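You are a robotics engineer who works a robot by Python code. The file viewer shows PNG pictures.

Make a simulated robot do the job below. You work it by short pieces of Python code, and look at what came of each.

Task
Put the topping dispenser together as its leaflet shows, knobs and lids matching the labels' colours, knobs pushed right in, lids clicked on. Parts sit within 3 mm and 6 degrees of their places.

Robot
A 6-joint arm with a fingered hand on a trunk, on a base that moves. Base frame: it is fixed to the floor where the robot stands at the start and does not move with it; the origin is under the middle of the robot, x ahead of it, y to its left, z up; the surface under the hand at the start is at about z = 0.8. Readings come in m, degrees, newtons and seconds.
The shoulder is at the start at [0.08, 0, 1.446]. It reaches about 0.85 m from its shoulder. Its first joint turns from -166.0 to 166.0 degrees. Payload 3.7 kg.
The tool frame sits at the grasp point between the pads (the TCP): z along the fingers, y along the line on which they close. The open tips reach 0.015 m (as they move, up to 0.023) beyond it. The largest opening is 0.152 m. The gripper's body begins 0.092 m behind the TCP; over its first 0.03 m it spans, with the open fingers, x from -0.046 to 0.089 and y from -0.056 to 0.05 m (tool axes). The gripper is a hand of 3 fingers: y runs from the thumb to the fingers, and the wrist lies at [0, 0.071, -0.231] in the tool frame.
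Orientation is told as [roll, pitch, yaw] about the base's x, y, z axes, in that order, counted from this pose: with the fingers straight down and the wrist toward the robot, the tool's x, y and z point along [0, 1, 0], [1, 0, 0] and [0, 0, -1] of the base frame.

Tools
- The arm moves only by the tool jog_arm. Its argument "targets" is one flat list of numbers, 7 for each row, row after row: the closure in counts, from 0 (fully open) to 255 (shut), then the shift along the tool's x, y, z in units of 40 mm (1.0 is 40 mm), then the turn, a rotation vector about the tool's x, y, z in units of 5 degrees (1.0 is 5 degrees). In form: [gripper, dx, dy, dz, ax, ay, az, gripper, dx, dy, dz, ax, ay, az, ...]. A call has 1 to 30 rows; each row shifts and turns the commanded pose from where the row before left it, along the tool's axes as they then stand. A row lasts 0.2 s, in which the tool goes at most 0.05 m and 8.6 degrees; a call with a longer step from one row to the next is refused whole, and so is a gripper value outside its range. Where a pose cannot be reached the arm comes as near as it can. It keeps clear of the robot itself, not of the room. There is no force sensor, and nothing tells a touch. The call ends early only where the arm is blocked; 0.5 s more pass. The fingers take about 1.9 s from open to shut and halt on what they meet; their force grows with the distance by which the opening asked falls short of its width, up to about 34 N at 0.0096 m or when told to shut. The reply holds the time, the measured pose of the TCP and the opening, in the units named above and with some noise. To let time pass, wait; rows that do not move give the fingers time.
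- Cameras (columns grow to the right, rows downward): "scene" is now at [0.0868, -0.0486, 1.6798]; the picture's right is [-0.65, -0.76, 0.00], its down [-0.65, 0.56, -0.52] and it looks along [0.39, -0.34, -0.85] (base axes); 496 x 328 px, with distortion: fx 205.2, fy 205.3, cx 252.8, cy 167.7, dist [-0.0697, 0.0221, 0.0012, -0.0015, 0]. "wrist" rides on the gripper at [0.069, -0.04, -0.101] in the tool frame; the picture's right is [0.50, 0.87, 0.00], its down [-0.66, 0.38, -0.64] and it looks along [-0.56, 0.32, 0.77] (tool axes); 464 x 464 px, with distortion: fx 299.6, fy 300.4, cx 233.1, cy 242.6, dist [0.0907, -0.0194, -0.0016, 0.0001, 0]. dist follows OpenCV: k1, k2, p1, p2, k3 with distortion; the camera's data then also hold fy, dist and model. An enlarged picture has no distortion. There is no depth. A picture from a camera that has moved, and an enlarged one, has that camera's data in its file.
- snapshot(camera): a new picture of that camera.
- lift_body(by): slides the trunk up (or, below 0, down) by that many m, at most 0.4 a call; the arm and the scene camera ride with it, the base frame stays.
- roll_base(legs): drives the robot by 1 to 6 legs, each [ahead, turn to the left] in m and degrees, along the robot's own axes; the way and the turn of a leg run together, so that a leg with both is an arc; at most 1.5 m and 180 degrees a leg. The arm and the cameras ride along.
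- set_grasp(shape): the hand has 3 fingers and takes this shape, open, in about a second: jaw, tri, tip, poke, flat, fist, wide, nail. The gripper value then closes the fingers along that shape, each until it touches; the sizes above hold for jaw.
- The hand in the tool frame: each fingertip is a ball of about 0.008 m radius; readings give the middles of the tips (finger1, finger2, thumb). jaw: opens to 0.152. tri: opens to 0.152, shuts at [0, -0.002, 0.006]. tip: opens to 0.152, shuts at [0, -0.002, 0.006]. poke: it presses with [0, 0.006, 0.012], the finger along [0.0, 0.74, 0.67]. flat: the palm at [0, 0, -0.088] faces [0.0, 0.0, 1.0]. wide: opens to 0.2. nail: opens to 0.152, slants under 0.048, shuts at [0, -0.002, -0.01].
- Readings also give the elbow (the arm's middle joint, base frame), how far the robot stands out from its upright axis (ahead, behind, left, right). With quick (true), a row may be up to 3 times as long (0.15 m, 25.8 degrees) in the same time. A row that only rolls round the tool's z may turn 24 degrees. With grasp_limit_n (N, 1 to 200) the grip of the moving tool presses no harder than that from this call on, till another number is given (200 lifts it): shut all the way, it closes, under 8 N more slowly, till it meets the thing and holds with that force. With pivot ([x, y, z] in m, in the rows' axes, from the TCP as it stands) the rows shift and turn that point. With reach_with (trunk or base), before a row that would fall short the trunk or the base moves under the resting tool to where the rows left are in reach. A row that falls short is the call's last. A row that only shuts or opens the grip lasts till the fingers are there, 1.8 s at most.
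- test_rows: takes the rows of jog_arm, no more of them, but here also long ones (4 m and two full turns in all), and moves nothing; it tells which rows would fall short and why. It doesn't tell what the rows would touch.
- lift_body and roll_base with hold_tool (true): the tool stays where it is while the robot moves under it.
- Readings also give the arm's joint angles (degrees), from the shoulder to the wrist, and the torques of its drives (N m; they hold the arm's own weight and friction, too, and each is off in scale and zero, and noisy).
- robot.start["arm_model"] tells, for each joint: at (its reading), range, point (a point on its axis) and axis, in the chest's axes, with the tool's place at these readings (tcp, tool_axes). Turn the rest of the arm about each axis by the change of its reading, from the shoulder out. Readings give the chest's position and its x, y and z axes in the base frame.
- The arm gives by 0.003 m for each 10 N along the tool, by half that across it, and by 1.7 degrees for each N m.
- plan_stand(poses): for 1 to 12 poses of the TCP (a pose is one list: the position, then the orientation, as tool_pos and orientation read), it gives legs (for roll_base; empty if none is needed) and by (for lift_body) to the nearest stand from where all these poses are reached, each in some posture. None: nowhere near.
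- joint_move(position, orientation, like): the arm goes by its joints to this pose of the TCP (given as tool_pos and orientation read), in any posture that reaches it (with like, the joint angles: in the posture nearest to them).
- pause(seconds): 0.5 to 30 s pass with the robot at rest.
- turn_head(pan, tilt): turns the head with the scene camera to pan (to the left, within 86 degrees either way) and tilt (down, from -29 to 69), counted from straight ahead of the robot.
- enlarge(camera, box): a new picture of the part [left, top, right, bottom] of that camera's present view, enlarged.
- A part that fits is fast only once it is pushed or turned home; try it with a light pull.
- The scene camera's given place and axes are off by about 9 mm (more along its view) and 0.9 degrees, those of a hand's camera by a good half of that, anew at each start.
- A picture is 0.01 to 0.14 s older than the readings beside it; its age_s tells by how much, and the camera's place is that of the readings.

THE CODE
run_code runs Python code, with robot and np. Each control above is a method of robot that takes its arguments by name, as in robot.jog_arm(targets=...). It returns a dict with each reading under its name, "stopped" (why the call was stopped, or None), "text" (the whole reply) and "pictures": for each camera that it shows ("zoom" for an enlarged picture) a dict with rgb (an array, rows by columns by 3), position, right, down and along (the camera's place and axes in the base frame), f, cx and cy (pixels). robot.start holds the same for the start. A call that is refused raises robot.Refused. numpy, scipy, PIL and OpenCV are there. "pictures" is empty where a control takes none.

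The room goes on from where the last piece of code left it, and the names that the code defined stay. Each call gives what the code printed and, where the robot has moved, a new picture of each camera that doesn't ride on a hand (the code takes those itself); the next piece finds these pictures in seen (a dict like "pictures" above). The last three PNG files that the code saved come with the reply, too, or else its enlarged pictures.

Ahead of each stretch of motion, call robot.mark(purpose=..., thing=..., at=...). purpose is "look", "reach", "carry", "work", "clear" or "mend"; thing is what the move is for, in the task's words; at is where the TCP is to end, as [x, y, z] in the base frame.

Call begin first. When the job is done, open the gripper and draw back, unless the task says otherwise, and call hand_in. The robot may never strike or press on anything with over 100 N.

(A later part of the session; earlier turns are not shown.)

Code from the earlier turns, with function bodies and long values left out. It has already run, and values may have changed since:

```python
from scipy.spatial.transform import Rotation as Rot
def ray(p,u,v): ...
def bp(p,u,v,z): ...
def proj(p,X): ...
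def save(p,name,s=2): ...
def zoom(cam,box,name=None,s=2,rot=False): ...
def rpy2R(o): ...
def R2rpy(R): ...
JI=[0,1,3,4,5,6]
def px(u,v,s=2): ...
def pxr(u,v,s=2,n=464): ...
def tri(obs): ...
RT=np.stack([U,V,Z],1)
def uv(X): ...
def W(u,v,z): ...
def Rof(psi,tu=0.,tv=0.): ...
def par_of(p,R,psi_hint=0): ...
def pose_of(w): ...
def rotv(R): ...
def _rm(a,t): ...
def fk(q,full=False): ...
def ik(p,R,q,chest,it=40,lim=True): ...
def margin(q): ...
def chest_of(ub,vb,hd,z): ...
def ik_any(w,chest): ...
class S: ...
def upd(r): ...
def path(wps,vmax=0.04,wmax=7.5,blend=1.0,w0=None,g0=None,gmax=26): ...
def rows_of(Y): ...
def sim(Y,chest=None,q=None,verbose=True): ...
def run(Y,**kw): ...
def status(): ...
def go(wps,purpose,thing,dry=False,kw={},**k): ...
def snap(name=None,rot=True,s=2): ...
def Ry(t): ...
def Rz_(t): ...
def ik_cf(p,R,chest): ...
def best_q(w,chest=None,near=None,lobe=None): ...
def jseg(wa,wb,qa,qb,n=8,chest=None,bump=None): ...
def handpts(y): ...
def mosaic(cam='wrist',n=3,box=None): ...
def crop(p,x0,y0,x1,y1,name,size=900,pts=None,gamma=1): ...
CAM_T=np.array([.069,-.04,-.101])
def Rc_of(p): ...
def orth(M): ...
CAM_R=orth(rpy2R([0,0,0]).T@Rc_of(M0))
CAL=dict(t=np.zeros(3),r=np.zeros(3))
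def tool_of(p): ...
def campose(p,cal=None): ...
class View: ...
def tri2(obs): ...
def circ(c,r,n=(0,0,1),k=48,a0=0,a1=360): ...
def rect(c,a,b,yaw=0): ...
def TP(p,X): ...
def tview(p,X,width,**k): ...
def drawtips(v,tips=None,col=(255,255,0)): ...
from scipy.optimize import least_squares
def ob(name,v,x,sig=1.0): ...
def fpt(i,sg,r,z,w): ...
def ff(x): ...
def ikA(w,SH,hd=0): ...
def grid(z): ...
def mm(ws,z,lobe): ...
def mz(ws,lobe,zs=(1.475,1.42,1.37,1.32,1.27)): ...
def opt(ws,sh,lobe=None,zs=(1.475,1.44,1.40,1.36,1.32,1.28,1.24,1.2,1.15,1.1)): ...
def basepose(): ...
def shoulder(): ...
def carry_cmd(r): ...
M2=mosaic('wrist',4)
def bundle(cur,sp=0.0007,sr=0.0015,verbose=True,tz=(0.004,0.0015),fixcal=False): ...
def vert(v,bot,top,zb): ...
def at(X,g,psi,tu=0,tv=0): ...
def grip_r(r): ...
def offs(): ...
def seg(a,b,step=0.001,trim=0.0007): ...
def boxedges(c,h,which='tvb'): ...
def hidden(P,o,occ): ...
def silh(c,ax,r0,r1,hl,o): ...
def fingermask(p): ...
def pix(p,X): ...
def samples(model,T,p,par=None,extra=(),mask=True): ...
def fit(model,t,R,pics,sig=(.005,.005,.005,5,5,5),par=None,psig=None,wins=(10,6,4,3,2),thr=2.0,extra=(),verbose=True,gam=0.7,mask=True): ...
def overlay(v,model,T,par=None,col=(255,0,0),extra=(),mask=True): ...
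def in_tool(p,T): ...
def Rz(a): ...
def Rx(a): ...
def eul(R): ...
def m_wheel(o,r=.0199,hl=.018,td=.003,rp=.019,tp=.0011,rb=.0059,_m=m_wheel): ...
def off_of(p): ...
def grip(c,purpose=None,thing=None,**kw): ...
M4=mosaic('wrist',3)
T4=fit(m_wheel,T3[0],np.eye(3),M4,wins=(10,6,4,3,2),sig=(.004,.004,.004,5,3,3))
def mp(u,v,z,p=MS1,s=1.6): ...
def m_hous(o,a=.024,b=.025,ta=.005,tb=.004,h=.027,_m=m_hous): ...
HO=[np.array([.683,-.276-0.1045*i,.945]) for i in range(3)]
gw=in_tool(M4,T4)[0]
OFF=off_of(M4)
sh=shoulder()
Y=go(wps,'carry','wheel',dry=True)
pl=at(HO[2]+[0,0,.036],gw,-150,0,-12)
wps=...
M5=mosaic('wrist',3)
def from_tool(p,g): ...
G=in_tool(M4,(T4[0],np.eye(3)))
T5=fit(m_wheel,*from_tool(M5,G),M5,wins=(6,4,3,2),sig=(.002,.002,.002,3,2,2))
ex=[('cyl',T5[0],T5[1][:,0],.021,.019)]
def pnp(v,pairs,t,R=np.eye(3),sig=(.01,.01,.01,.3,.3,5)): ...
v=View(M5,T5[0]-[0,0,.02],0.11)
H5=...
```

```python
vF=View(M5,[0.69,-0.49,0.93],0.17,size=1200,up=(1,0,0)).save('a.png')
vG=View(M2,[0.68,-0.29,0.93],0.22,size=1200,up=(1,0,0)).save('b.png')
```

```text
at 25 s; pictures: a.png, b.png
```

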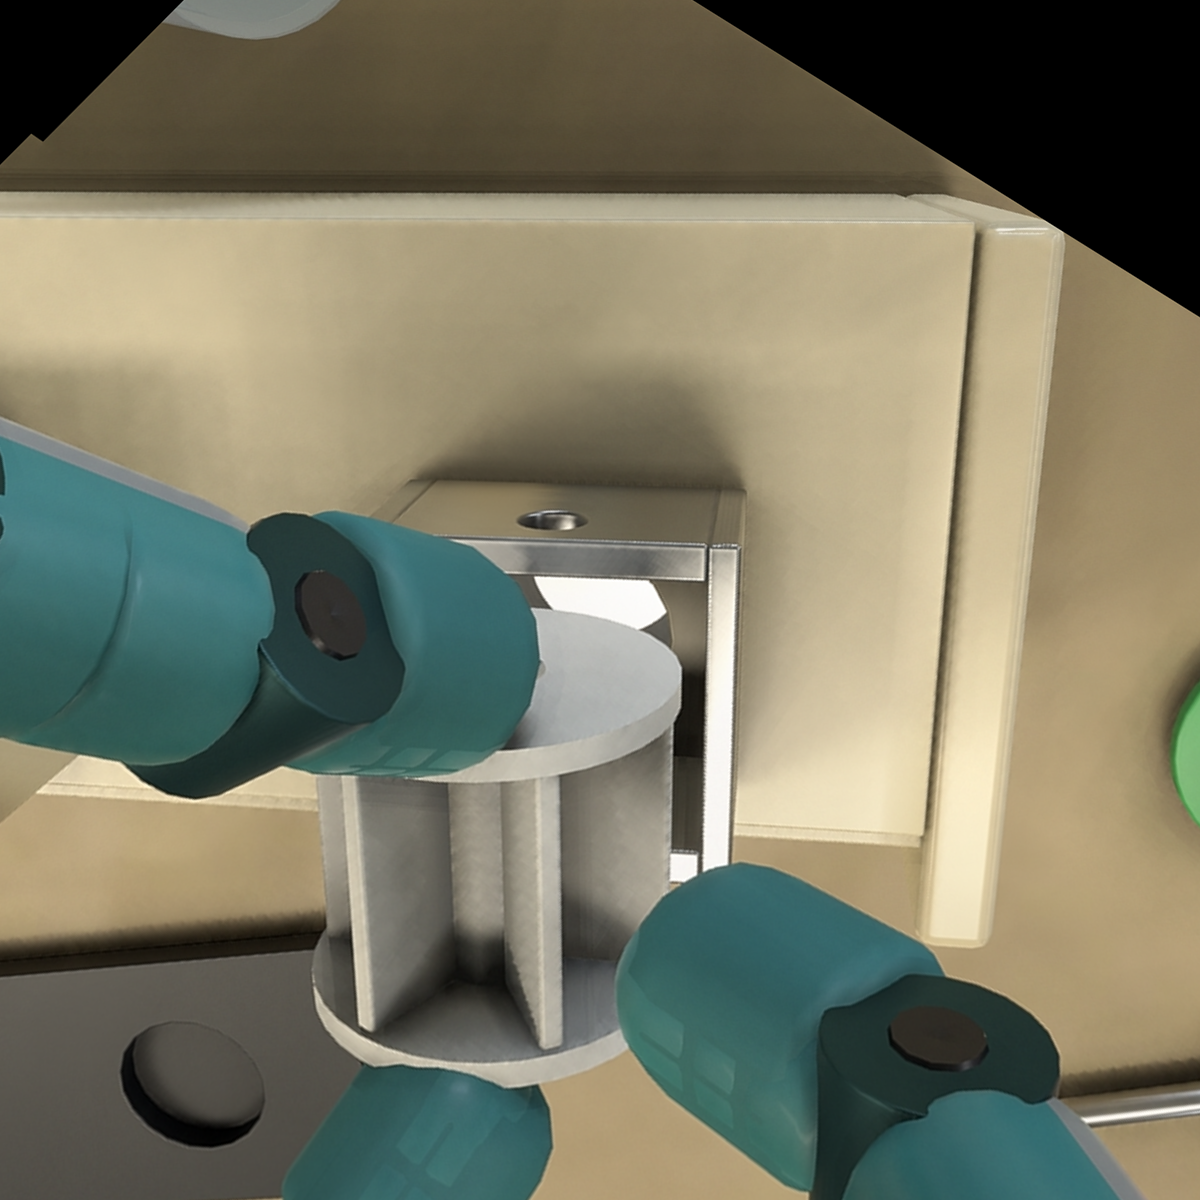

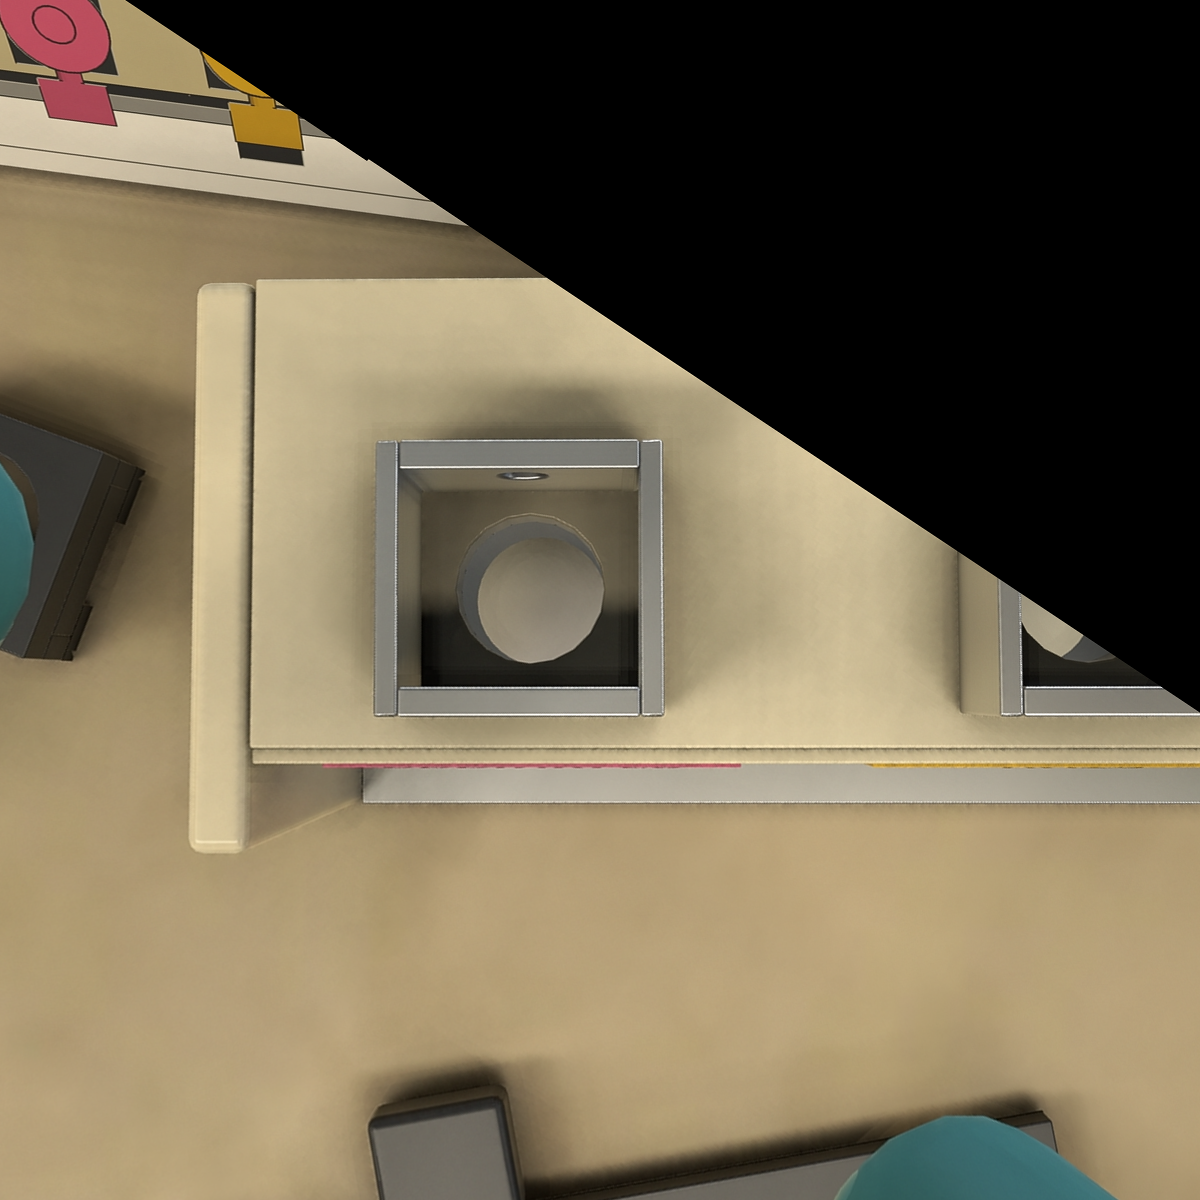

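```python
vH=View(M5,HO[1],0.1)
FP0=dict(u0=.682,v0=-.38,yaw=0,s=.1045,a=.024,b=.025,ta=.005,tb=.004,zr=.95,zt=.92,zf=.923,wi=.157,ub=.06,uf=-.03,uw=-.05,zp=.805,z0=.8035,zh=-.0065)
FS=dict(z0=.0012,zp=.003,yaw=.01)
CL=[(vG,(376,441),'a,s+b,zr'),(vG,(663,440),'a,s-b,zr'),(vG,(664,715),'-a,s-b,zr'),(vG,(374,715),'-a,s+b,zr'),
(vG,(399,468),'a-ta,s+b-tb,zr'),(vG,(638,467),'a-ta,s-b+tb,zr'),(vG,(638,687),'ta-a,s-b+tb,zr'),(vG,(398,688),'ta-a,s+b-tb,zr'),(vG,(421,490),'a-ta,s+b-tb,zf'),
(vG,(1002,715),'-a,b,zr'),(vG,(962,713),'-a,b,zt'),(vG,(1025,687),'ta-a,b-tb,zr'),(vG,(257,280),'ub,wi,zt'),(vG,(251,746),'uf,wi,zt'),(vG,(363,802),'uw,wi,zp'),
(vF,(741,546),'a,-s-b,zr'),(vF,(705,580),'a-ta,-s-b+tb,zr'),(vF,(700,852),'ta-a,-s-b+tb,zr'),(vF,(747,491),'a,-s-b,zt'),(vF,(413,479),'a,-s+b,zt'),(vF,(974,223),'ub,-wi,zt'),(vF,(923,835),'uf,-wi,zt'),(vF,(907,195),'ub,-wi,z0'),(vF,(552,520),'a,-s,zr+zh'),
(vH,(136,484),'-a,-b,zr'),(vH,(196,472),'ta-a,-b+tb,zr'),(vH,(292,403),'ta-a,0,zr+zh')]
def framefit(CL,FP0):
    ks=list(FP0);x0=np.array([FP0[k] for k in ks]);sg=np.array([FS.get(k,.02) for k in ks]);pics=[]
    for c in CL:
        if not any(c[0].p is p for p in pics): pics.append(c[0].p)
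    cps=[campose(p) for p in pics];n=len(ks);code=[compile(c[2],'x','eval') for c in CL];B=[c[0].b(*c[1]) for c in CL];pi=[[c[0].p is p for p in pics].index(True) for c in CL]
    def f(x):
        P=dict(zip(ks,x[:n]));D=x[n:].reshape(-1,6);o=[];Ry_=Rz(np.degrees(P['yaw']));RR=[Rot.from_rotvec(d[3:]).as_matrix()@c[1] for d,c in zip(D,cps)]
        for cd,b,i in zip(code,B,pi):
            X=Ry_@np.array(eval(cd,{},P))+[P['u0'],P['v0'],0];d=(X-cps[i][0]-D[i,:3])@RR[i];o.append((d/np.linalg.norm(d)-b)*1138/1.2)
        return np.r_[np.ravel(o),(x[:n]-x0)/sg,(D/[.0015,.0015,.0015,.003,.003,.003]).ravel(),(P['zp']-P['z0']-.002)/.001]
    s=least_squares(f,np.r_[x0,np.zeros(6*len(pics))],x_scale=.001,loss='soft_l1',f_scale=2);C=np.sqrt(np.diag(np.linalg.inv(s.jac.T@s.jac)))
    print({k:'%.1f+-%.1f'%(v*1e3,c*1e3) for k,v,c in zip(ks,s.x,C)});D=s.x[n:].reshape(-1,6);print((D*np.r_[[1e3]*3,[57.3]*3]).round(2));print(np.linalg.norm(s.fun[:3*len(CL)].reshape(-1,3),axis=1).round(1))
    return dict(zip(ks,s.x[:n])),pics,D
FP,pp,D=framefit(CL,FP0)
```

```text
{'u0': '681.9+-1.2', 'v0': '-380.6+-1.2', 'yaw': '0.6+-2.3', 's': '105.2+-0.8', 'a': '23.3+-0.2', 'b': '24.3+-0.2', 'ta': '4.6+-0.1', 'tb': '4.1+-0.1', 'zr': '951.1+-1.6', 'zt': '922.1+-1.8', 'zf': '925.2+-2.3', 'wi': '157.8+-1.2', 'ub': '59.8+-0.5', 'uf': '-29.4+-0.3', 'uw': '-48.7+-0.6', 'zp': '805.8+-1.3', 'z0': '803.9+-1.1', 'zh': '-8.2+-0.4'}
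[[-0.5   1.07  0.06  0.04  0.03 -0.02]
 [ 0.5  -1.07 -1.01  0.34  0.07  0.02]]
[0.2 0.6 0.6 0.4 0.4 0.1 0.6 0.2 0.3 0.1 0.5 0.7 0.5 0.3 0.1 0.5 0.7 0.9 1.2 0.7 1.3 0.5 3.  1.1 0.2 1.  0.7]
at 25 s; pictures: none, as the robot has not moved
```

```python
M5['fix']=D[1]
HD=dict(a=.0235,b=.0245,ta=.00465,tb=.0041,h=.029)
def m_hous(o,a=.0235,b=.0245,ta=.00465,tb=.0041,h=.029,_m=m_hous): return _m(o,a,b,ta,tb,h)
HO=[np.array([FP['u0'],FP['v0']+k*.105,.950]) for k in (1,0,-1)]
T5=fit(m_wheel,*from_tool(M5,G),M5,wins=(6,4,3,2),sig=(.002,.002,.002,3,2,2));print(eul(T5[1]))
H5=fit(m_hous,HO[2],np.eye(3),M5,wins=(5,4,3,2),sig=(.002,.002,.001,.2,.2,.5),extra=ex)
overlay(View(M5,H5[0]-[0,0,.01],0.09),m_hous,H5,col=(0,0,255),extra=ex).save('b.png')
print('housing-wheel',(H5[0]-T5[0])*1e3,eul(H5[1]))
```

```text
fit [ 0.6817 -0.4855  0.9816] shift mm [ 0.2 -0.3 -0.2] turn [ 0.3 -0.   0.1] +- [0.2 0.1 0.2 0.3 0.3 0.2]  n 268/299 med 0.24
[-1.5654 -0.1782 -0.0403]
fit [ 0.6813 -0.4853  0.95  ] shift mm [-0.5  0.3  0. ] turn [0.  0.  0.2] +- [0.2 0.1 0.8 0.2 0.2 0.2]  n 163/237 med 0.58
housing-wheel [ -0.3882   0.2016 -31.5227] [0.0038 0.0146 0.2317]
at 25 s; pictures: b.png
```

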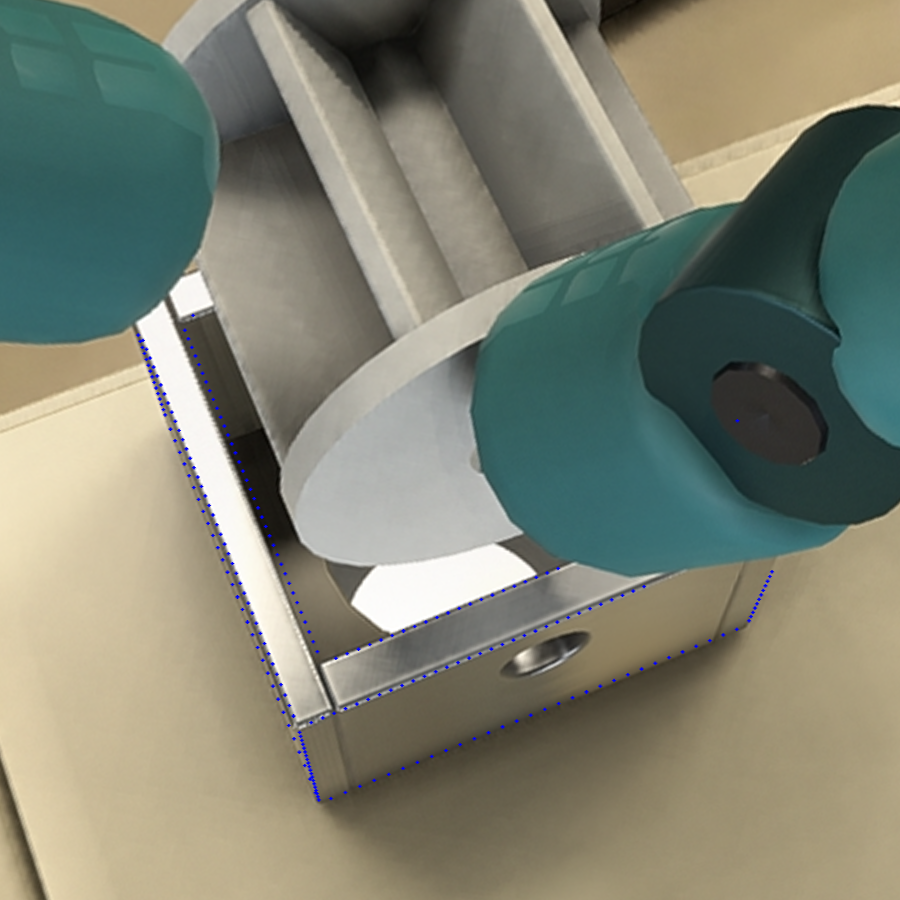

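```python
d=H5[0]-T5[0]
r=go([np.r_[S.w+[d[0],d[1],-.018,0,0,0],196,.006]],'carry','wheel',blend=0.5)
def pic(n=3,box=None,name=None):
    p=mosaic('wrist',n,box);p['stand']=S.stand
    if name: save(p['rgb'][::-1,::-1],name,1000/p['rgb'].shape[1])
    return p
S.stand=1
M6=pic(2,box=[110,100,330,320])
ex2=[('box',H5[0]+[s*.0212,0,-.0145],[.0023,.0245,.0145]) for s in(1,-1)]+[('box',H5[0]+[0,s*.0225,-.0145],[.0235,.002,.0145]) for s in(1,-1)]
G5=in_tool(M5,T5)
T6=fit(m_wheel,*from_tool(M6,G5),M6,wins=(6,4,3,2),sig=(.002,.002,.002,3,2,2),extra=ex2);print(in_tool(M6,T6)[0],G5[0],eul(T6[1]))
ex=[('cyl',T6[0],T6[1][:,0],.0205,.0185)]
H6=fit(m_hous,H5[0],np.eye(3),M6,wins=(10,7,5,4,3,2),sig=(.002,.002,.001,.2,.2,.5),extra=ex);print((H6[0]-T6[0])*1e3)
overlay(overlay(View(M6,T6[0]-[0,0,.01],0.09),m_wheel,T6,extra=ex2),m_hous,H6,col=(0,0,255),extra=ex).save('b.png')
```

```text
rows 5 ikerr 0.0000 margins [126.  78.  40. 132.  40.  74.] maxstep [0. 0. 1. 0. 1. 1.] elbow minz 1.26 qend [ 38.  46.  42.  32. -72.  96.]
cmd [   0.6827   -0.4938    0.9854 -150.        0.      -12.    ] meas-cmd mm/deg [ 1.3 -3.3  5.5  0.   0.1 -0.2] width 0.037 q [ 37.7  47.3  40.7  31.7 -71.3  96. ] 
tips [[0.0127, 0.0064, 0.0005], [-0.0224, 0.0133, 0.0047], [0.0, -0.0292, 0.0057]] chest [ 0.1611 -0.099   1.4734] tq [1.19, 10.86, 1.58, 3.61, -0.55, 0.07, 0.02] out [0.664, 0.268, 0.304, 0.389]
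fit [ 0.6822 -0.4847  0.9677] shift mm [-0.5  0.5 -0.2] turn [0.3 0.5 0.8] +- [0.3 0.1 0.4 0.3 0.5 0.3]  n 141/326 med 0.61
[-0.0155 -0.0078  0.0201] [-0.0147 -0.008   0.02  ] [-1.6942  0.0574  0.7023]
fit [ 0.681  -0.4852  0.95  ] shift mm [-0.3  0.1 -0. ] turn [0. 0. 0.] +- [0.2 0.1 0.8 0.1 0.2 0.2]  n 145/181 med 0.26
[ -1.1611  -0.5453 -17.6985]
at 27 s; pictures: scene, b.png
```

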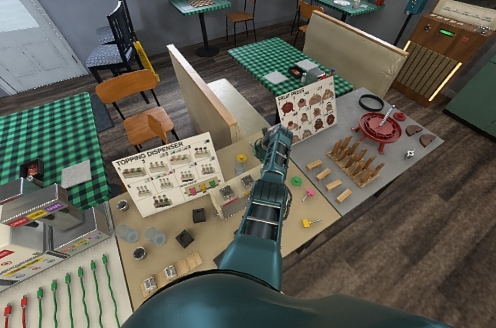

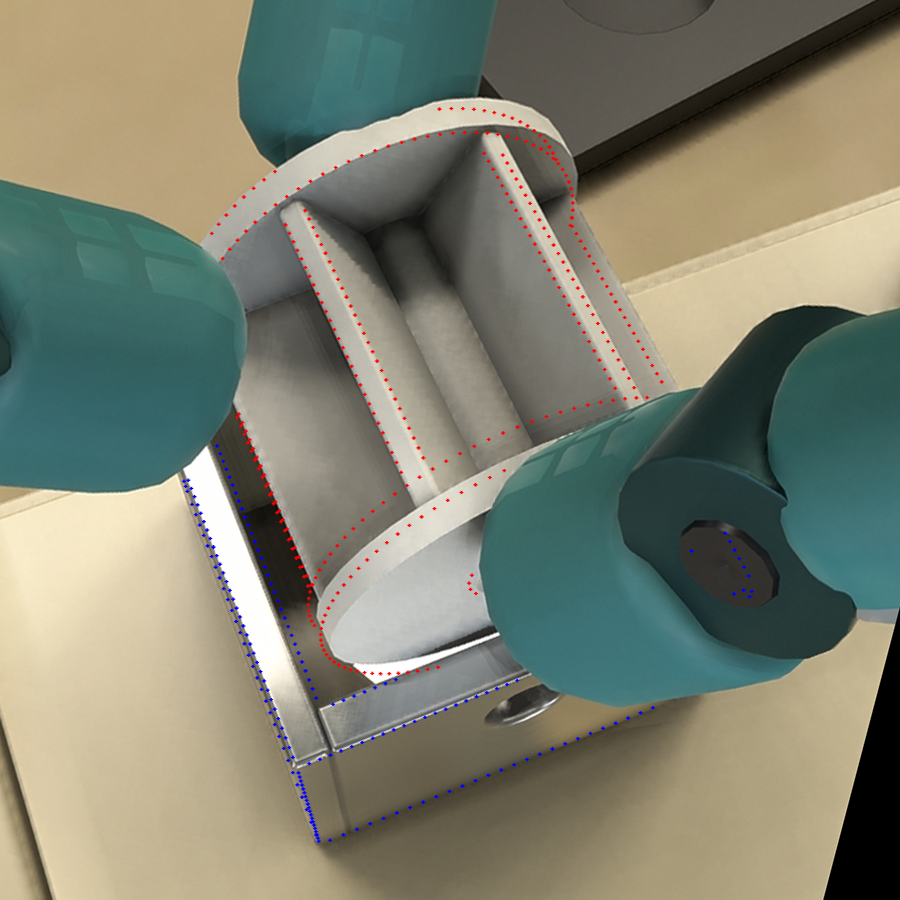

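```python
def Ryy(a): return Rot.from_euler('y',a,degrees=True).as_matrix()
t0,R0_=from_tool(M6,G5)
T6=fit(m_wheel,t0+[.001,0,.002],Ryy(6)@R0_,M6,wins=(12,9,6,4,3,2),sig=(.003,.003,.003,3,8,3),extra=ex2);print(in_tool(M6,T6)[0],G5[0],eul(T6[1]))
for s in (-1,1): print('disc bottom, outer edge',s,(T6[0]+T6[1]@[s*.018,0,-.02]-H6[0])*1e3)
overlay(overlay(View(M6,T6[0]-[0,0,.01],0.09),m_wheel,T6,extra=ex2),m_hous,H6,col=(0,0,255),extra=ex).save('b.png')
z=zoom('scene',[235,155,295,195],'c.png')
```

```text
fit [ 0.6826 -0.4844  0.9696] shift mm [-1.2  0.8 -0.3] turn [2.5 0.4 1.4] +- [0.1 0.1 0.2 0.2 0.2 0.2]  n 249/309 med 0.32
[-0.0152 -0.0081  0.0182] [-0.0147 -0.008   0.02  ] [0.5323 5.8865 1.6072]
disc bottom, outer edge -1 [-18.402    0.4473   1.545 ]
disc bottom, outer edge 1 [17.394   1.4517 -2.1472]
at 27 s; pictures: b.png, c.png
```

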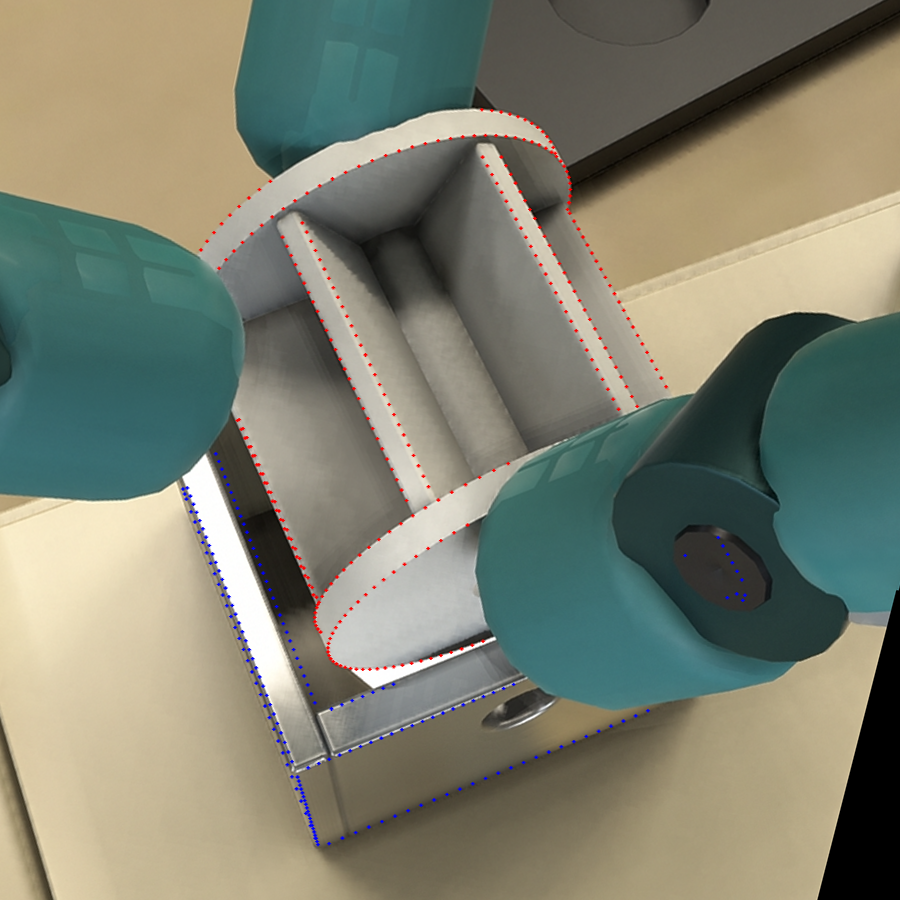

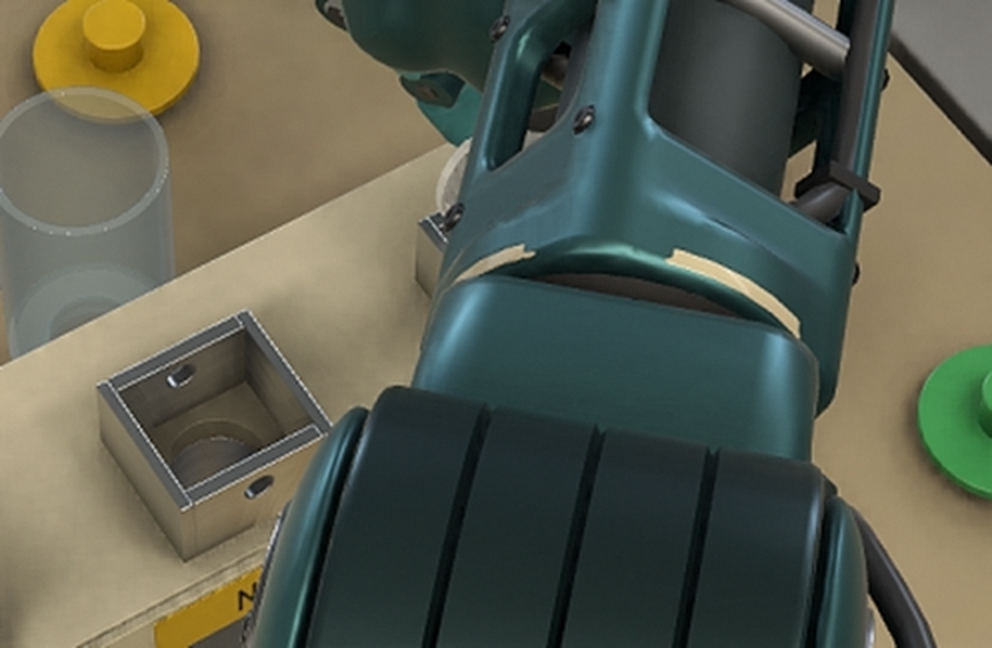

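```python
r=go([np.r_[S.w+[0.001,-0.0003,.0055,0,0,0],196,.004]],'mend','wheel',blend=0.3)
M7=pic(2,box=[110,100,330,320])
def m_hous(o,a=.0232,b=.0242,ta=.0046,tb=.004,h=.0287,_m=m_hous): return _m(o,a,b,ta,tb,h)
T7=fit(m_wheel,*from_tool(M7,in_tool(M6,T6)),M7,wins=(14,10,8,6,4,3,2),sig=(.003,.003,.003,3,8,3));print(in_tool(M7,T7)[0],G5[0],eul(T7[1]))
ex=[('cyl',T7[0],T7[1][:,0],.0205,.0185)]
H7=fit(m_hous,[.6818,-.4855,.9517],np.eye(3),M7,wins=(10,7,5,4,3,2),sig=(.002,.002,.001,.2,.2,.5),extra=ex);print((H7[0]-T7[0])*1e3)
for s in (-1,1): print('disc bottom, outer edge',s,(T7[0]+T7[1]@[s*.018,0,-.02]-H7[0])*1e3)
overlay(overlay(View(M7,T7[0]-[0,0,.01],0.09),m_wheel,T7),m_hous,H7,col=(0,0,255),extra=ex).save('b.png')
```

```text
rows 2 ikerr 0.0000 margins [126.  77.  39. 132.  43.  76.] maxstep [0. 0. 1. 0. 1. 0.] elbow minz 1.27 qend [ 38.  47.  42.  32. -72.  96.]
cmd [   0.6837   -0.4941    0.9909 -150.        0.      -12.    ] meas-cmd mm/deg [-0.4 -2.9  2.9  0.1 -0.1 -0. ] width 0.0365 q [ 37.7  47.2  41.4  31.5 -72.1  96.4] 
tips [[0.0127, 0.0064, 0.0005], [-0.0229, 0.013, 0.0045], [0.0007, -0.0285, 0.0064]] chest [ 0.1607 -0.0991  1.4727] tq [0.23, 13.04, 1.36, 5.28, 0.02, 0.47, -0.01] out [0.665, 0.268, 0.304, 0.389]
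fit [ 0.6821 -0.485   0.9706] shift mm [-0.2 -0.  -1.1] turn [-0.  -3.4 -1.2] +- [0.1 0.1 0.2 0.2 0.2 0.2]  n 254/308 med 0.34
[-0.0154 -0.008   0.0193] [-0.0147 -0.008   0.02  ] [0.4428 2.6686 0.5358]
fit [ 0.6822 -0.4857  0.9518] shift mm [ 0.4 -0.2  0.1] turn [ 0.  -0.1  0. ] +- [0.2 0.1 0.8 0.2 0.2 0.2]  n 157/203 med 0.31
[  0.1374  -0.6805 -18.7437]
disc bottom, outer edge -1 [-19.0496   0.6582  -0.3959]
disc bottom, outer edge 1 [16.9098  0.9944 -2.072 ]
at 28 s; pictures: scene, b.png
```

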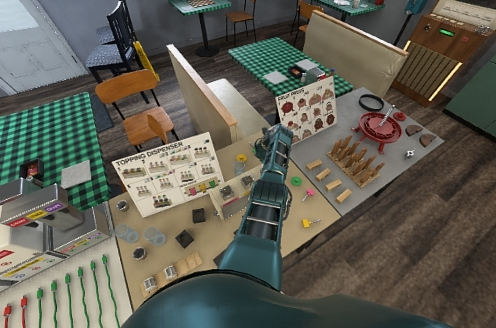

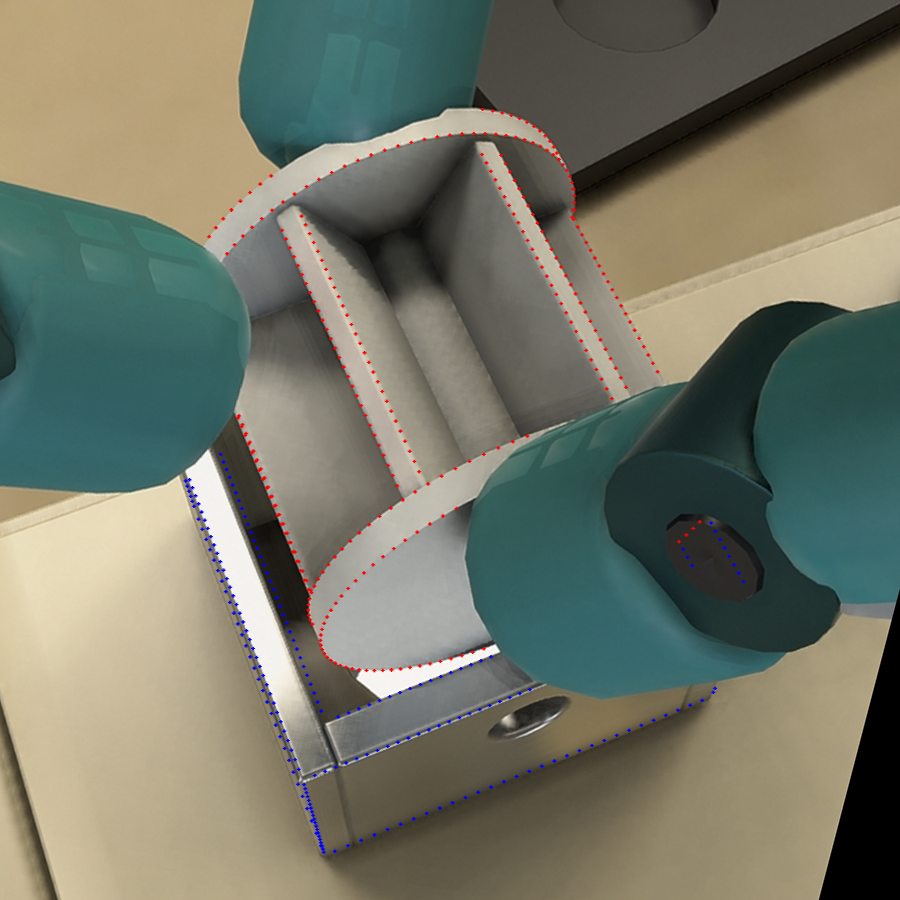

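```python
print('free wheel vs housing',(from_tool(M7,G5)[0]-H7[0])*1e3)
r=go([np.r_[S.w+[0.0008,-0.0005,.003,0,0,0],196,.004]],'mend','wheel',blend=0.3)
def wheel_vs(p,Gw,Hh,name='b.png',wins=(12,9,6,4,3,2)):
    T=fit(m_wheel,*from_tool(p,Gw),p,wins=wins,sig=(.003,.003,.003,3,6,3));print('in hand',in_tool(p,T)[0],'rpy',eul(T[1]))
    ex=[('cyl',T[0],T[1][:,0],.0205,.0185)]
    H=fit(m_hous,Hh,np.eye(3),p,wins=(10,7,5,4,3,2),sig=(.002,.002,.001,.2,.2,.5),extra=ex);print('housing-wheel',(H[0]-T[0])*1e3)
    for s in (-1,1): print('disc bottom',s,(T[0]+T[1]@[s*.018,0,-.02]-H[0])*1e3)
    overlay(overlay(View(p,T[0]-[0,0,.01],0.09),m_wheel,T),m_hous,H,col=(0,0,255),extra=ex).save(name);return T,H
M8=pic(2,box=[110,100,330,320])
T8,H8=wheel_vs(M8,G5,H7[0])
```

```text
free wheel vs housing [ 0.2374 -0.0885 18.0958]
rows 2 ikerr 0.0000 margins [126.  77.  40. 132.  43.  75.] maxstep [0. 0. 0. 0. 0. 0.] elbow minz 1.26 qend [ 38.  47.  42.  32. -72.  97.]
cmd [   0.6845   -0.4946    0.9939 -150.        0.      -12.    ] meas-cmd mm/deg [-0.3 -2.9  1.   0.1 -0.2 -0. ] width 0.0367 q [ 37.7  47.2  41.8  31.3 -72.4  96.6] 
tips [[0.0127, 0.0064, 0.0005], [-0.0239, 0.0145, 0.0063], [0.0003, -0.027, 0.0058]] chest [ 0.1607 -0.1003  1.4737] tq [0.59, 14.15, 1.82, 6.67, 0.3, 0.64, -0.03] out [0.665, 0.268, 0.304, 0.39]
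fit [ 0.6815 -0.4868  0.9715] shift mm [-0.4  0.3  0.1] turn [ 1.2 -0.1 -0.4] +- [0.1 0.1 0.2 0.2 0.2 0.2]  n 248/306 med 0.30
in hand [-0.0151 -0.0078  0.0198] rpy [-0.7685 -0.3208 -0.3826]
fit [ 0.6813 -0.4865  0.9516] shift mm [-0.9 -0.9 -0.2] turn [ 0.1  0.  -0. ] +- [0.2 0.1 0.8 0.2 0.2 0.2]  n 153/207 med 0.42
housing-wheel [ -0.199    0.2543 -19.8811]
disc bottom -1 [-17.6902  -0.4031  -0.2175]
disc bottom 1 [18.3085 -0.6434 -0.016 ]
at 28 s; pictures: scene, b.png
```

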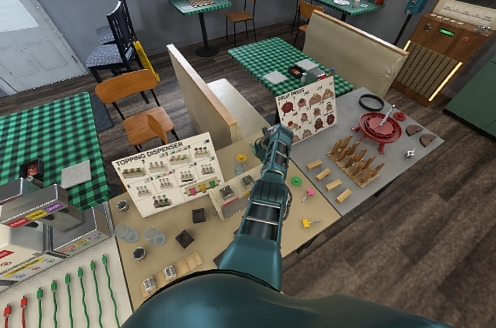

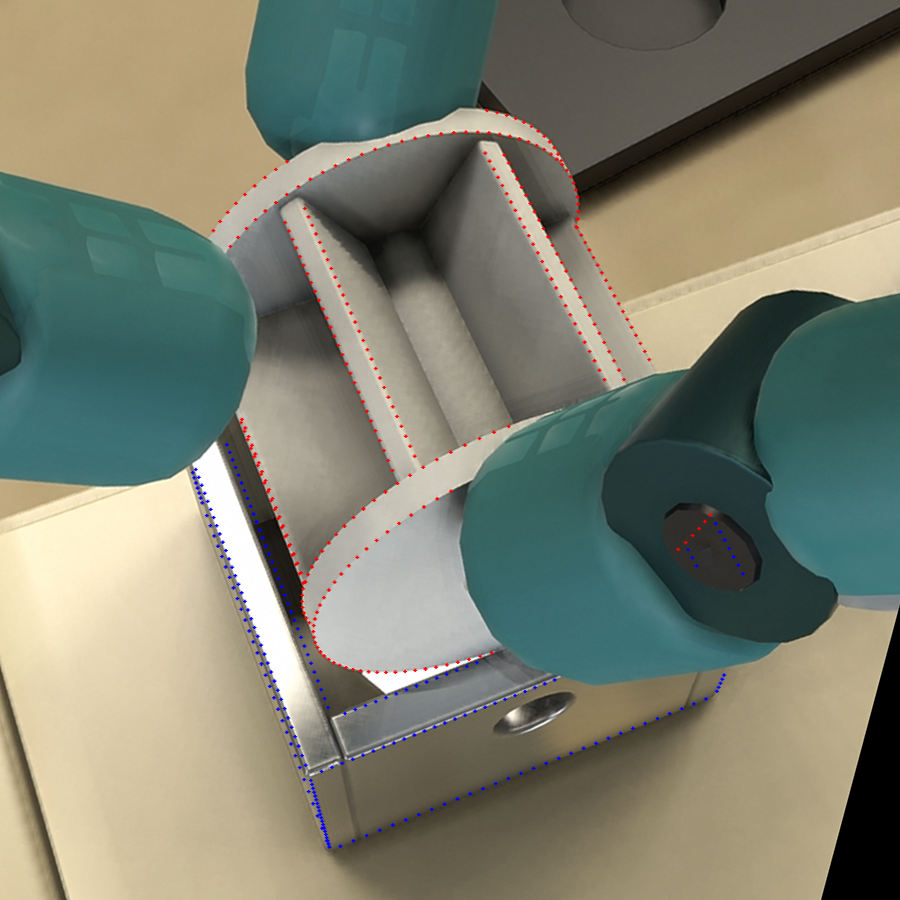

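```python
def force(tq0,tq1=None):
    """rough force on the hand (table frame) from the change of the first three drives' torques"""
    tq1=S.r['joint torques'] if tq1 is None else tq1
    p,R,pts,axs=fk(S.q,True);J=np.cross(axs,p-pts)
    d=(np.array(tq1)-np.array(tq0))[JI];wt=1/np.array([.4,.4,.3,.2,.15,.05])
    F=np.linalg.solve((J*wt[:,None]).T@(J*wt[:,None])+np.eye(3)/400,(J*wt[:,None]).T@(-d*wt));return uv(S.chest[1]@F).round(1)
tq0=[0.3,14.4,1.6,6.65,0.2,0.64,0]
r=go([np.r_[S.w+[-0.0001,0.0002,-.005,0,0,0],196,.004]],'carry','wheel',blend=0.3);F=force(tq0);print('F',F)
if F[2]<2.5:
    r=go([np.r_[S.w+[0,0,-.017,0,0,0],196,.006]],'carry','wheel',blend=0.4);print('F',force(tq0))
M9=pic(2,box=[110,100,330,320])
T9,H9=wheel_vs(M9,G5,H8[0])
```

```text
rows 2 ikerr 0.0000 margins [126.  77.  39. 132.  43.  75.] maxstep [0. 0. 1. 0. 1. 0.] elbow minz 1.27 qend [ 38.  47.  41.  32. -71.  96.]
cmd [   0.6844   -0.4944    0.9889 -150.        0.      -12.    ] meas-cmd mm/deg [-0.6 -4.3  3.6  0.   0.  -0.3] width 0.0371 q [ 37.7  47.4  40.8  31.6 -71.5  96. ] 
tips [[0.0154, 0.0093, 0.0036], [-0.0249, 0.0132, 0.0063], [0.0005, -0.026, 0.0063]] chest [ 0.1606 -0.0984  1.4726] tq [-0.42, 12.01, 1.53, 6.06, 0.36, 0.52, -0.05] out [0.665, 0.268, 0.304, 0.391]
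F [-1.8  0.   4.4]
fit [ 0.6824 -0.485   0.9704] shift mm [-0.6  0.5  1. ] turn [ 1.6 -2.  -1.2] +- [0.1 0.1 0.2 0.2 0.2 0.1]  n 278/343 med 0.39
in hand [-0.0152 -0.0077  0.0189] rpy [-0.3326 -2.3849 -1.2764]
fit [ 0.6823 -0.4853  0.9518] shift mm [1.  1.2 0.2] turn [-0.  -0.  -0.1] +- [0.2 0.1 0.8 0.2 0.2 0.2]  n 162/207 med 0.29
housing-wheel [ -0.1112  -0.3309 -18.5873]
disc bottom -1 [-17.0393   0.597   -2.1441]
disc bottom 1 [18.9206 -0.2043 -0.6461]
at 29 s; pictures: scene, b.png
```

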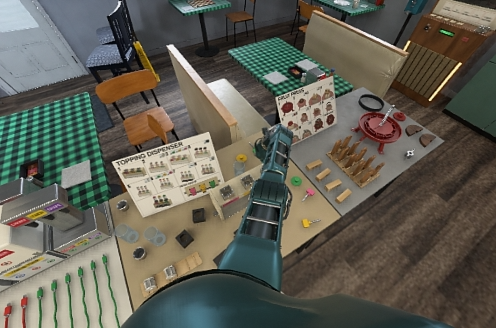

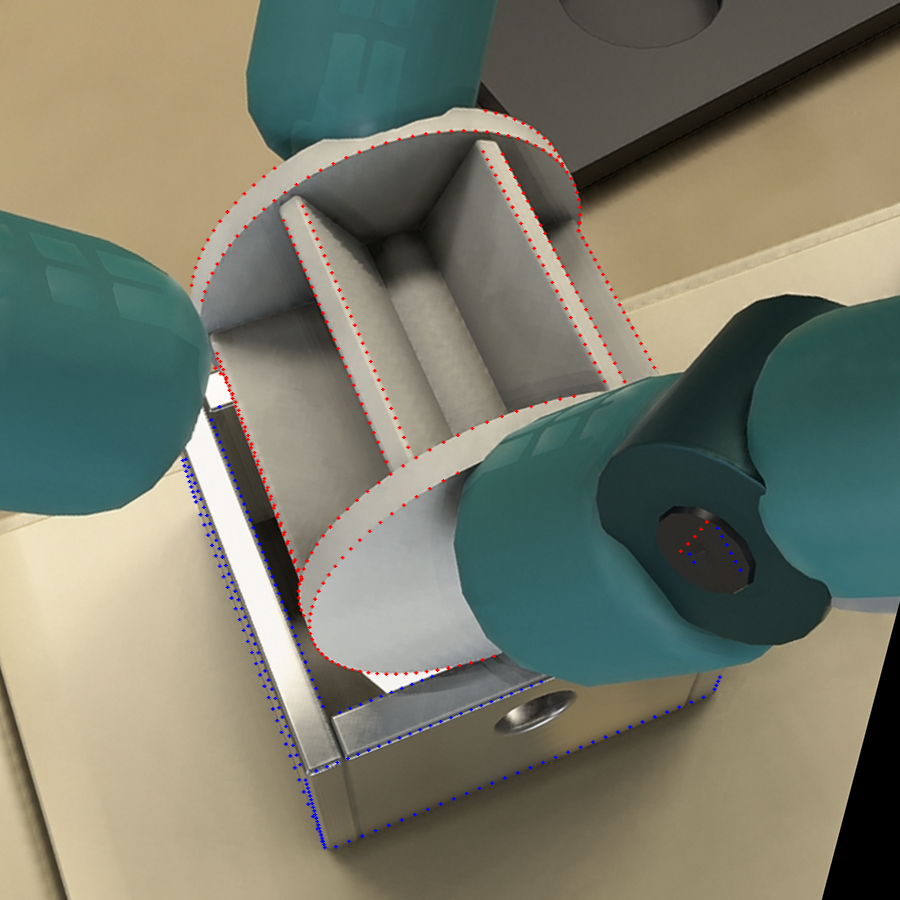

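```python
r=go([np.r_[S.w+[-0.0015,0,.0012,0,0,0],196,.002]],'mend','wheel',blend=0.3);F=force(tq0);print('F',F)
M10=pic(2,box=[110,100,330,320])
T10,H10=wheel_vs(M10,G5,H8[0])
```

```text
rows 2 ikerr 0.0000 margins [126.  77.  39. 132.  43.  76.] maxstep [0. 0. 1. 0. 0. 0.] elbow minz 1.27 qend [ 38.  47.  41.  32. -72.  96.]
cmd [   0.6829   -0.4944    0.9901 -150.        0.      -12.    ] meas-cmd mm/deg [ 0.4 -1.7  3.2  0.   0.1 -0.2] width 0.0363 q [ 37.7  46.6  42.5  31.5 -72.2  96.5] 
tips [[0.0123, 0.0071, 0.0006], [-0.0249, 0.0132, 0.0063], [0.0005, -0.026, 0.0063]] chest [ 0.1608 -0.1001  1.474 ] tq [0.28, 12.23, 1.98, 5.41, 0.08, 0.16, 0.1] out [0.664, 0.268, 0.304, 0.389]
F [ 0.8 -0.6  3. ]
fit [ 0.6823 -0.4854  0.9702] shift mm [-0.1 -0.1  0.9] turn [-0.1 -3.3 -1.3] +- [0.1 0.1 0.2 0.2 0.2 0.1]  n 261/309 med 0.28
in hand [-0.0145 -0.0078  0.0192] rpy [-2.0892 -3.6918 -1.23  ]
fit [ 0.6822 -0.4865  0.9518] shift mm [0.9 0.1 0.2] turn [ 0.  -0.1 -0. ] +- [0.3 0.1 0.8 0.2 0.2 0.2]  n 161/195 med 0.37
housing-wheel [ -0.0944  -1.0404 -18.4604]
disc bottom -1 [-16.5932   0.6695  -2.6438]
disc bottom 1 [19.3239 -0.1017 -0.3258]
at 30 s; pictures: scene, b.png
```

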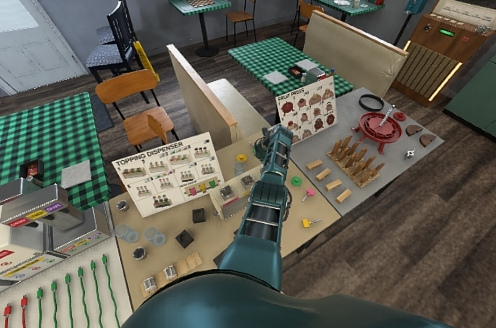

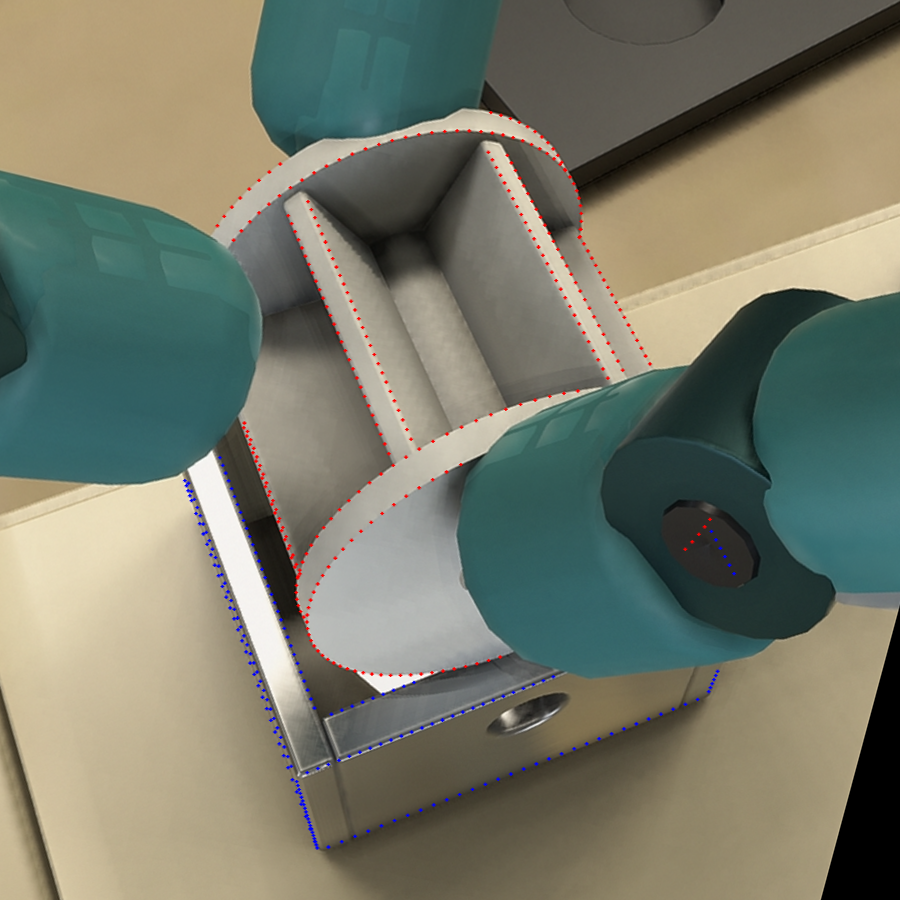

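```python
def tcp_for(X,Ro,G,hint=None):
    R=Ro@G[1].T;return par_of(W(*(np.array(X)-R@G[0])),RT@R,S.w[3] if hint is None else hint)
def obj_cmd(w,G):
    R=RT.T@Rof(*w[3:6]);return w[:3]+R@G[0],R@G[1]
def cmd_frame(p,T):
    """pose of a thing seen in picture p, expressed in the frame of the commands"""
    return obj_cmd(p['S']['w'],in_tool(p,T))
G8=in_tool(M8,T8);Hc=cmd_frame(M8,H8);print(Hc[0],eul(Hc[1]))
def wpose(pt,rel,pitch,G,Hc,roll=-1):
    Ro=Hc[1]@Ryy(pitch)@Rx(roll);return tcp_for(Hc[0]+Hc[1]@np.array(rel)/1e3-Ro@np.array(pt)/1e3,Ro,G)
A=wpose([-18,0,-20],[-19.4,0,-2.0],-4.5,G8,Hc);B=wpose([-18,0,-20],[-19.2,0,-5.5],-2,G8,Hc);print(S.w,A,B,sep='\n')
r=go([np.r_[A,196,.003]],'mend','wheel',blend=0.3,wmax=2);print('F',force(tq0))
r=go([np.r_[B,196,.003]],'carry','wheel',blend=0.3,wmax=2);print('F',force(tq0))
M11=pic(2,box=[110,100,330,320])
T11,H11=wheel_vs(M11,G5,H8[0])
```

```text
[ 0.6835 -0.4817  0.9511] [ 0.3736 -0.1001 -0.1357]
[   0.6829   -0.4944    0.9901 -150.        0.      -12.    ]
[   0.6797   -0.4939    0.9934 -150.1303    4.1424  -12.1862]
[   0.6818   -0.4939    0.9892 -149.8474    1.6837  -12.1705]
rows 3 ikerr 0.0000 margins [125.  79.  43. 129.  41.  76.] maxstep [1. 2. 4. 1. 1. 0.] elbow minz 1.24 qend [ 39.  42.  50.  35. -74.  95.]
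cmd [   0.6797   -0.4939    0.9934 -150.1303    4.1424  -12.1862] meas-cmd mm/deg [ 0.  -2.5  1.3  0.3 -0.4 -0.1] width 0.0366 q [ 39.2  42.7  49.7  34.5 -73.9  95.2] 
tips [[0.0123, 0.0071, 0.0006], [-0.023, 0.0133, 0.0053], [-0.0002, -0.0267, 0.0056]] chest [ 0.1619 -0.0991  1.4725] tq [0.08, 14.75, 1.45, 5.91, 0.24, 0.59, 0.06] out [0.652, 0.268, 0.304, 0.39]
F [ 0.  -0.5  0.1]
rows 3 ikerr 0.0000 margins [125.  79.  44. 130.  41.  76.] maxstep [0. 1. 2. 1. 1. 0.] elbow minz 1.24 qend [ 38.  45.  46.  33. -73.  96.]
cmd [   0.6818   -0.4939    0.9892 -149.8474    1.6837  -12.1705] meas-cmd mm/deg [ 0.8 -0.9  0.7  0.2 -0.3 -0.1] width 0.0385 q [ 38.3  45.1  44.7  32.7 -72.7  95.5] 
tips [[0.0161, 0.009, 0.0033], [-0.0239, 0.0141, 0.0063], [0.0002, -0.0286, 0.0055]] chest [ 0.162  -0.0989  1.4726] tq [0.79, 14.66, 1.74, 6.17, 0.31, 0.67, -0.08] out [0.659, 0.268, 0.304, 0.391]
F [-0.3  0.7  0.7]
fit [ 0.6813 -0.4848  0.967 ] shift mm [0.2 0.6 0.2] turn [ 1.4 -0.4  0.3] +- [0.1 0.1 0.2 0.2 0.2 0.1]  n 299/356 med 0.32
in hand [-0.0151 -0.0085  0.0197] rpy [-0.7337 -2.0817  0.6439]
fit [ 0.6823 -0.4864  0.9517] shift mm [1.  0.1 0. ] turn [ 0.1 -0.1 -0.2] +- [0.2 0.1 0.7 0.2 0.2 0.2]  n 139/215 med 0.43
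housing-wheel [  1.0115  -1.6048 -15.3591]
disc bottom -1 [-18.2693   1.1548  -5.2799]
disc bottom 1 [17.7047  1.5591 -3.9722]
at 32 s; pictures: scene, b.png
```

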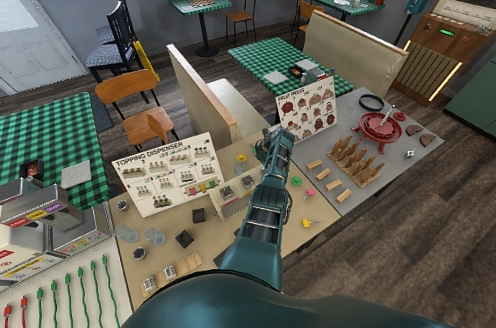

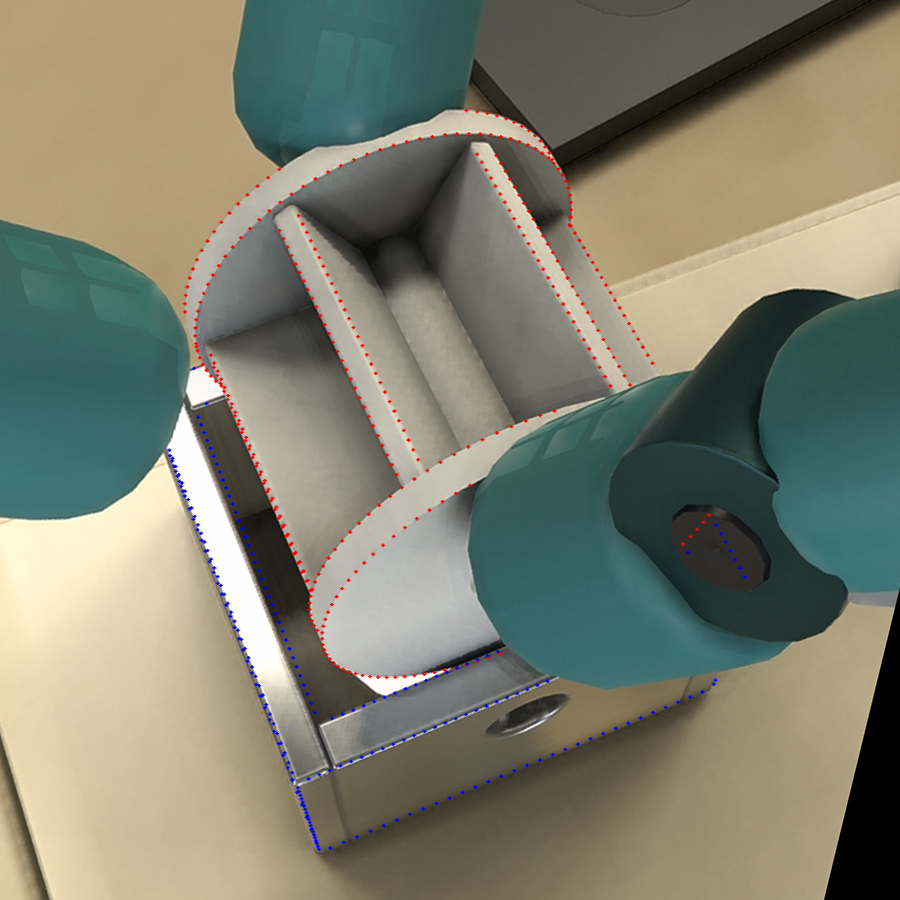

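```python
G11=in_tool(M11,T11);Hc=cmd_frame(M11,H11);print(Hc[0])
C1=wpose([0,0,0],[-0.2,0,8],-0.3,G8,Hc,roll=-1);C1[1]-=0.0004;C2=C1.copy();C2[2]-=0.011
r=go([np.r_[C1,196,.005],np.r_[C2,196,.005]],'carry','wheel',blend=0.4,wmax=2);print('F',force(tq0))
M12=pic(2,box=[110,100,330,320])
T12,H12=wheel_vs(M12,G11,H8[0])
```

```text
[ 0.6833 -0.4827  0.951 ]
rows 5 ikerr 0.0000 margins [126.  76.  33. 131.  43.  77.] maxstep [0. 1. 4. 0. 2. 1.] elbow minz 1.25 qend [ 38.  48.  35.  33. -67.  93.]
cmd [   0.6838   -0.4956    0.971  -149.8408    0.2129  -12.2008] meas-cmd mm/deg [ 0.2 -2.4  2.5 -0.2 -0.1 -0.4] width 0.0372 q [ 37.9  48.1  34.9  32.8 -66.9  92.8] 
tips [[0.0126, 0.0083, 0.0019], [-0.0239, 0.0141, 0.0063], [0.0001, -0.0275, 0.006]] chest [ 0.1618 -0.0991  1.4726] tq [0.68, 14.5, 1.72, 6.24, 0.15, 0.47, 0.03] out [0.663, 0.268, 0.304, 0.391]
F [ 0.9 -0.1 -0.4]
fit [ 0.6819 -0.4881  0.9496] shift mm [-0.   0.   0.4] turn [ 0.7  0.5 -0.2] +- [0.2 0.1 0.2 0.2 0.3 0.2]  n 245/321 med 0.35
in hand [-0.015  -0.0084  0.0193] rpy [-0.1384 -0.6069  0.0199]
fit [ 0.6813 -0.4872  0.9512] shift mm [ 0.  -0.7 -0.4] turn [-0.1 -0.1  0.2] +- [0.1 0.1 0.3 0.2 0.2 0.2]  n 120/139 med 0.26
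housing-wheel [-0.5386  0.8113  1.6724]
disc bottom -1 [-17.2485  -0.8657 -21.8619]
disc bottom 1 [ 18.7495  -0.8533 -21.4806]
at 34 s; pictures: scene, b.png
```

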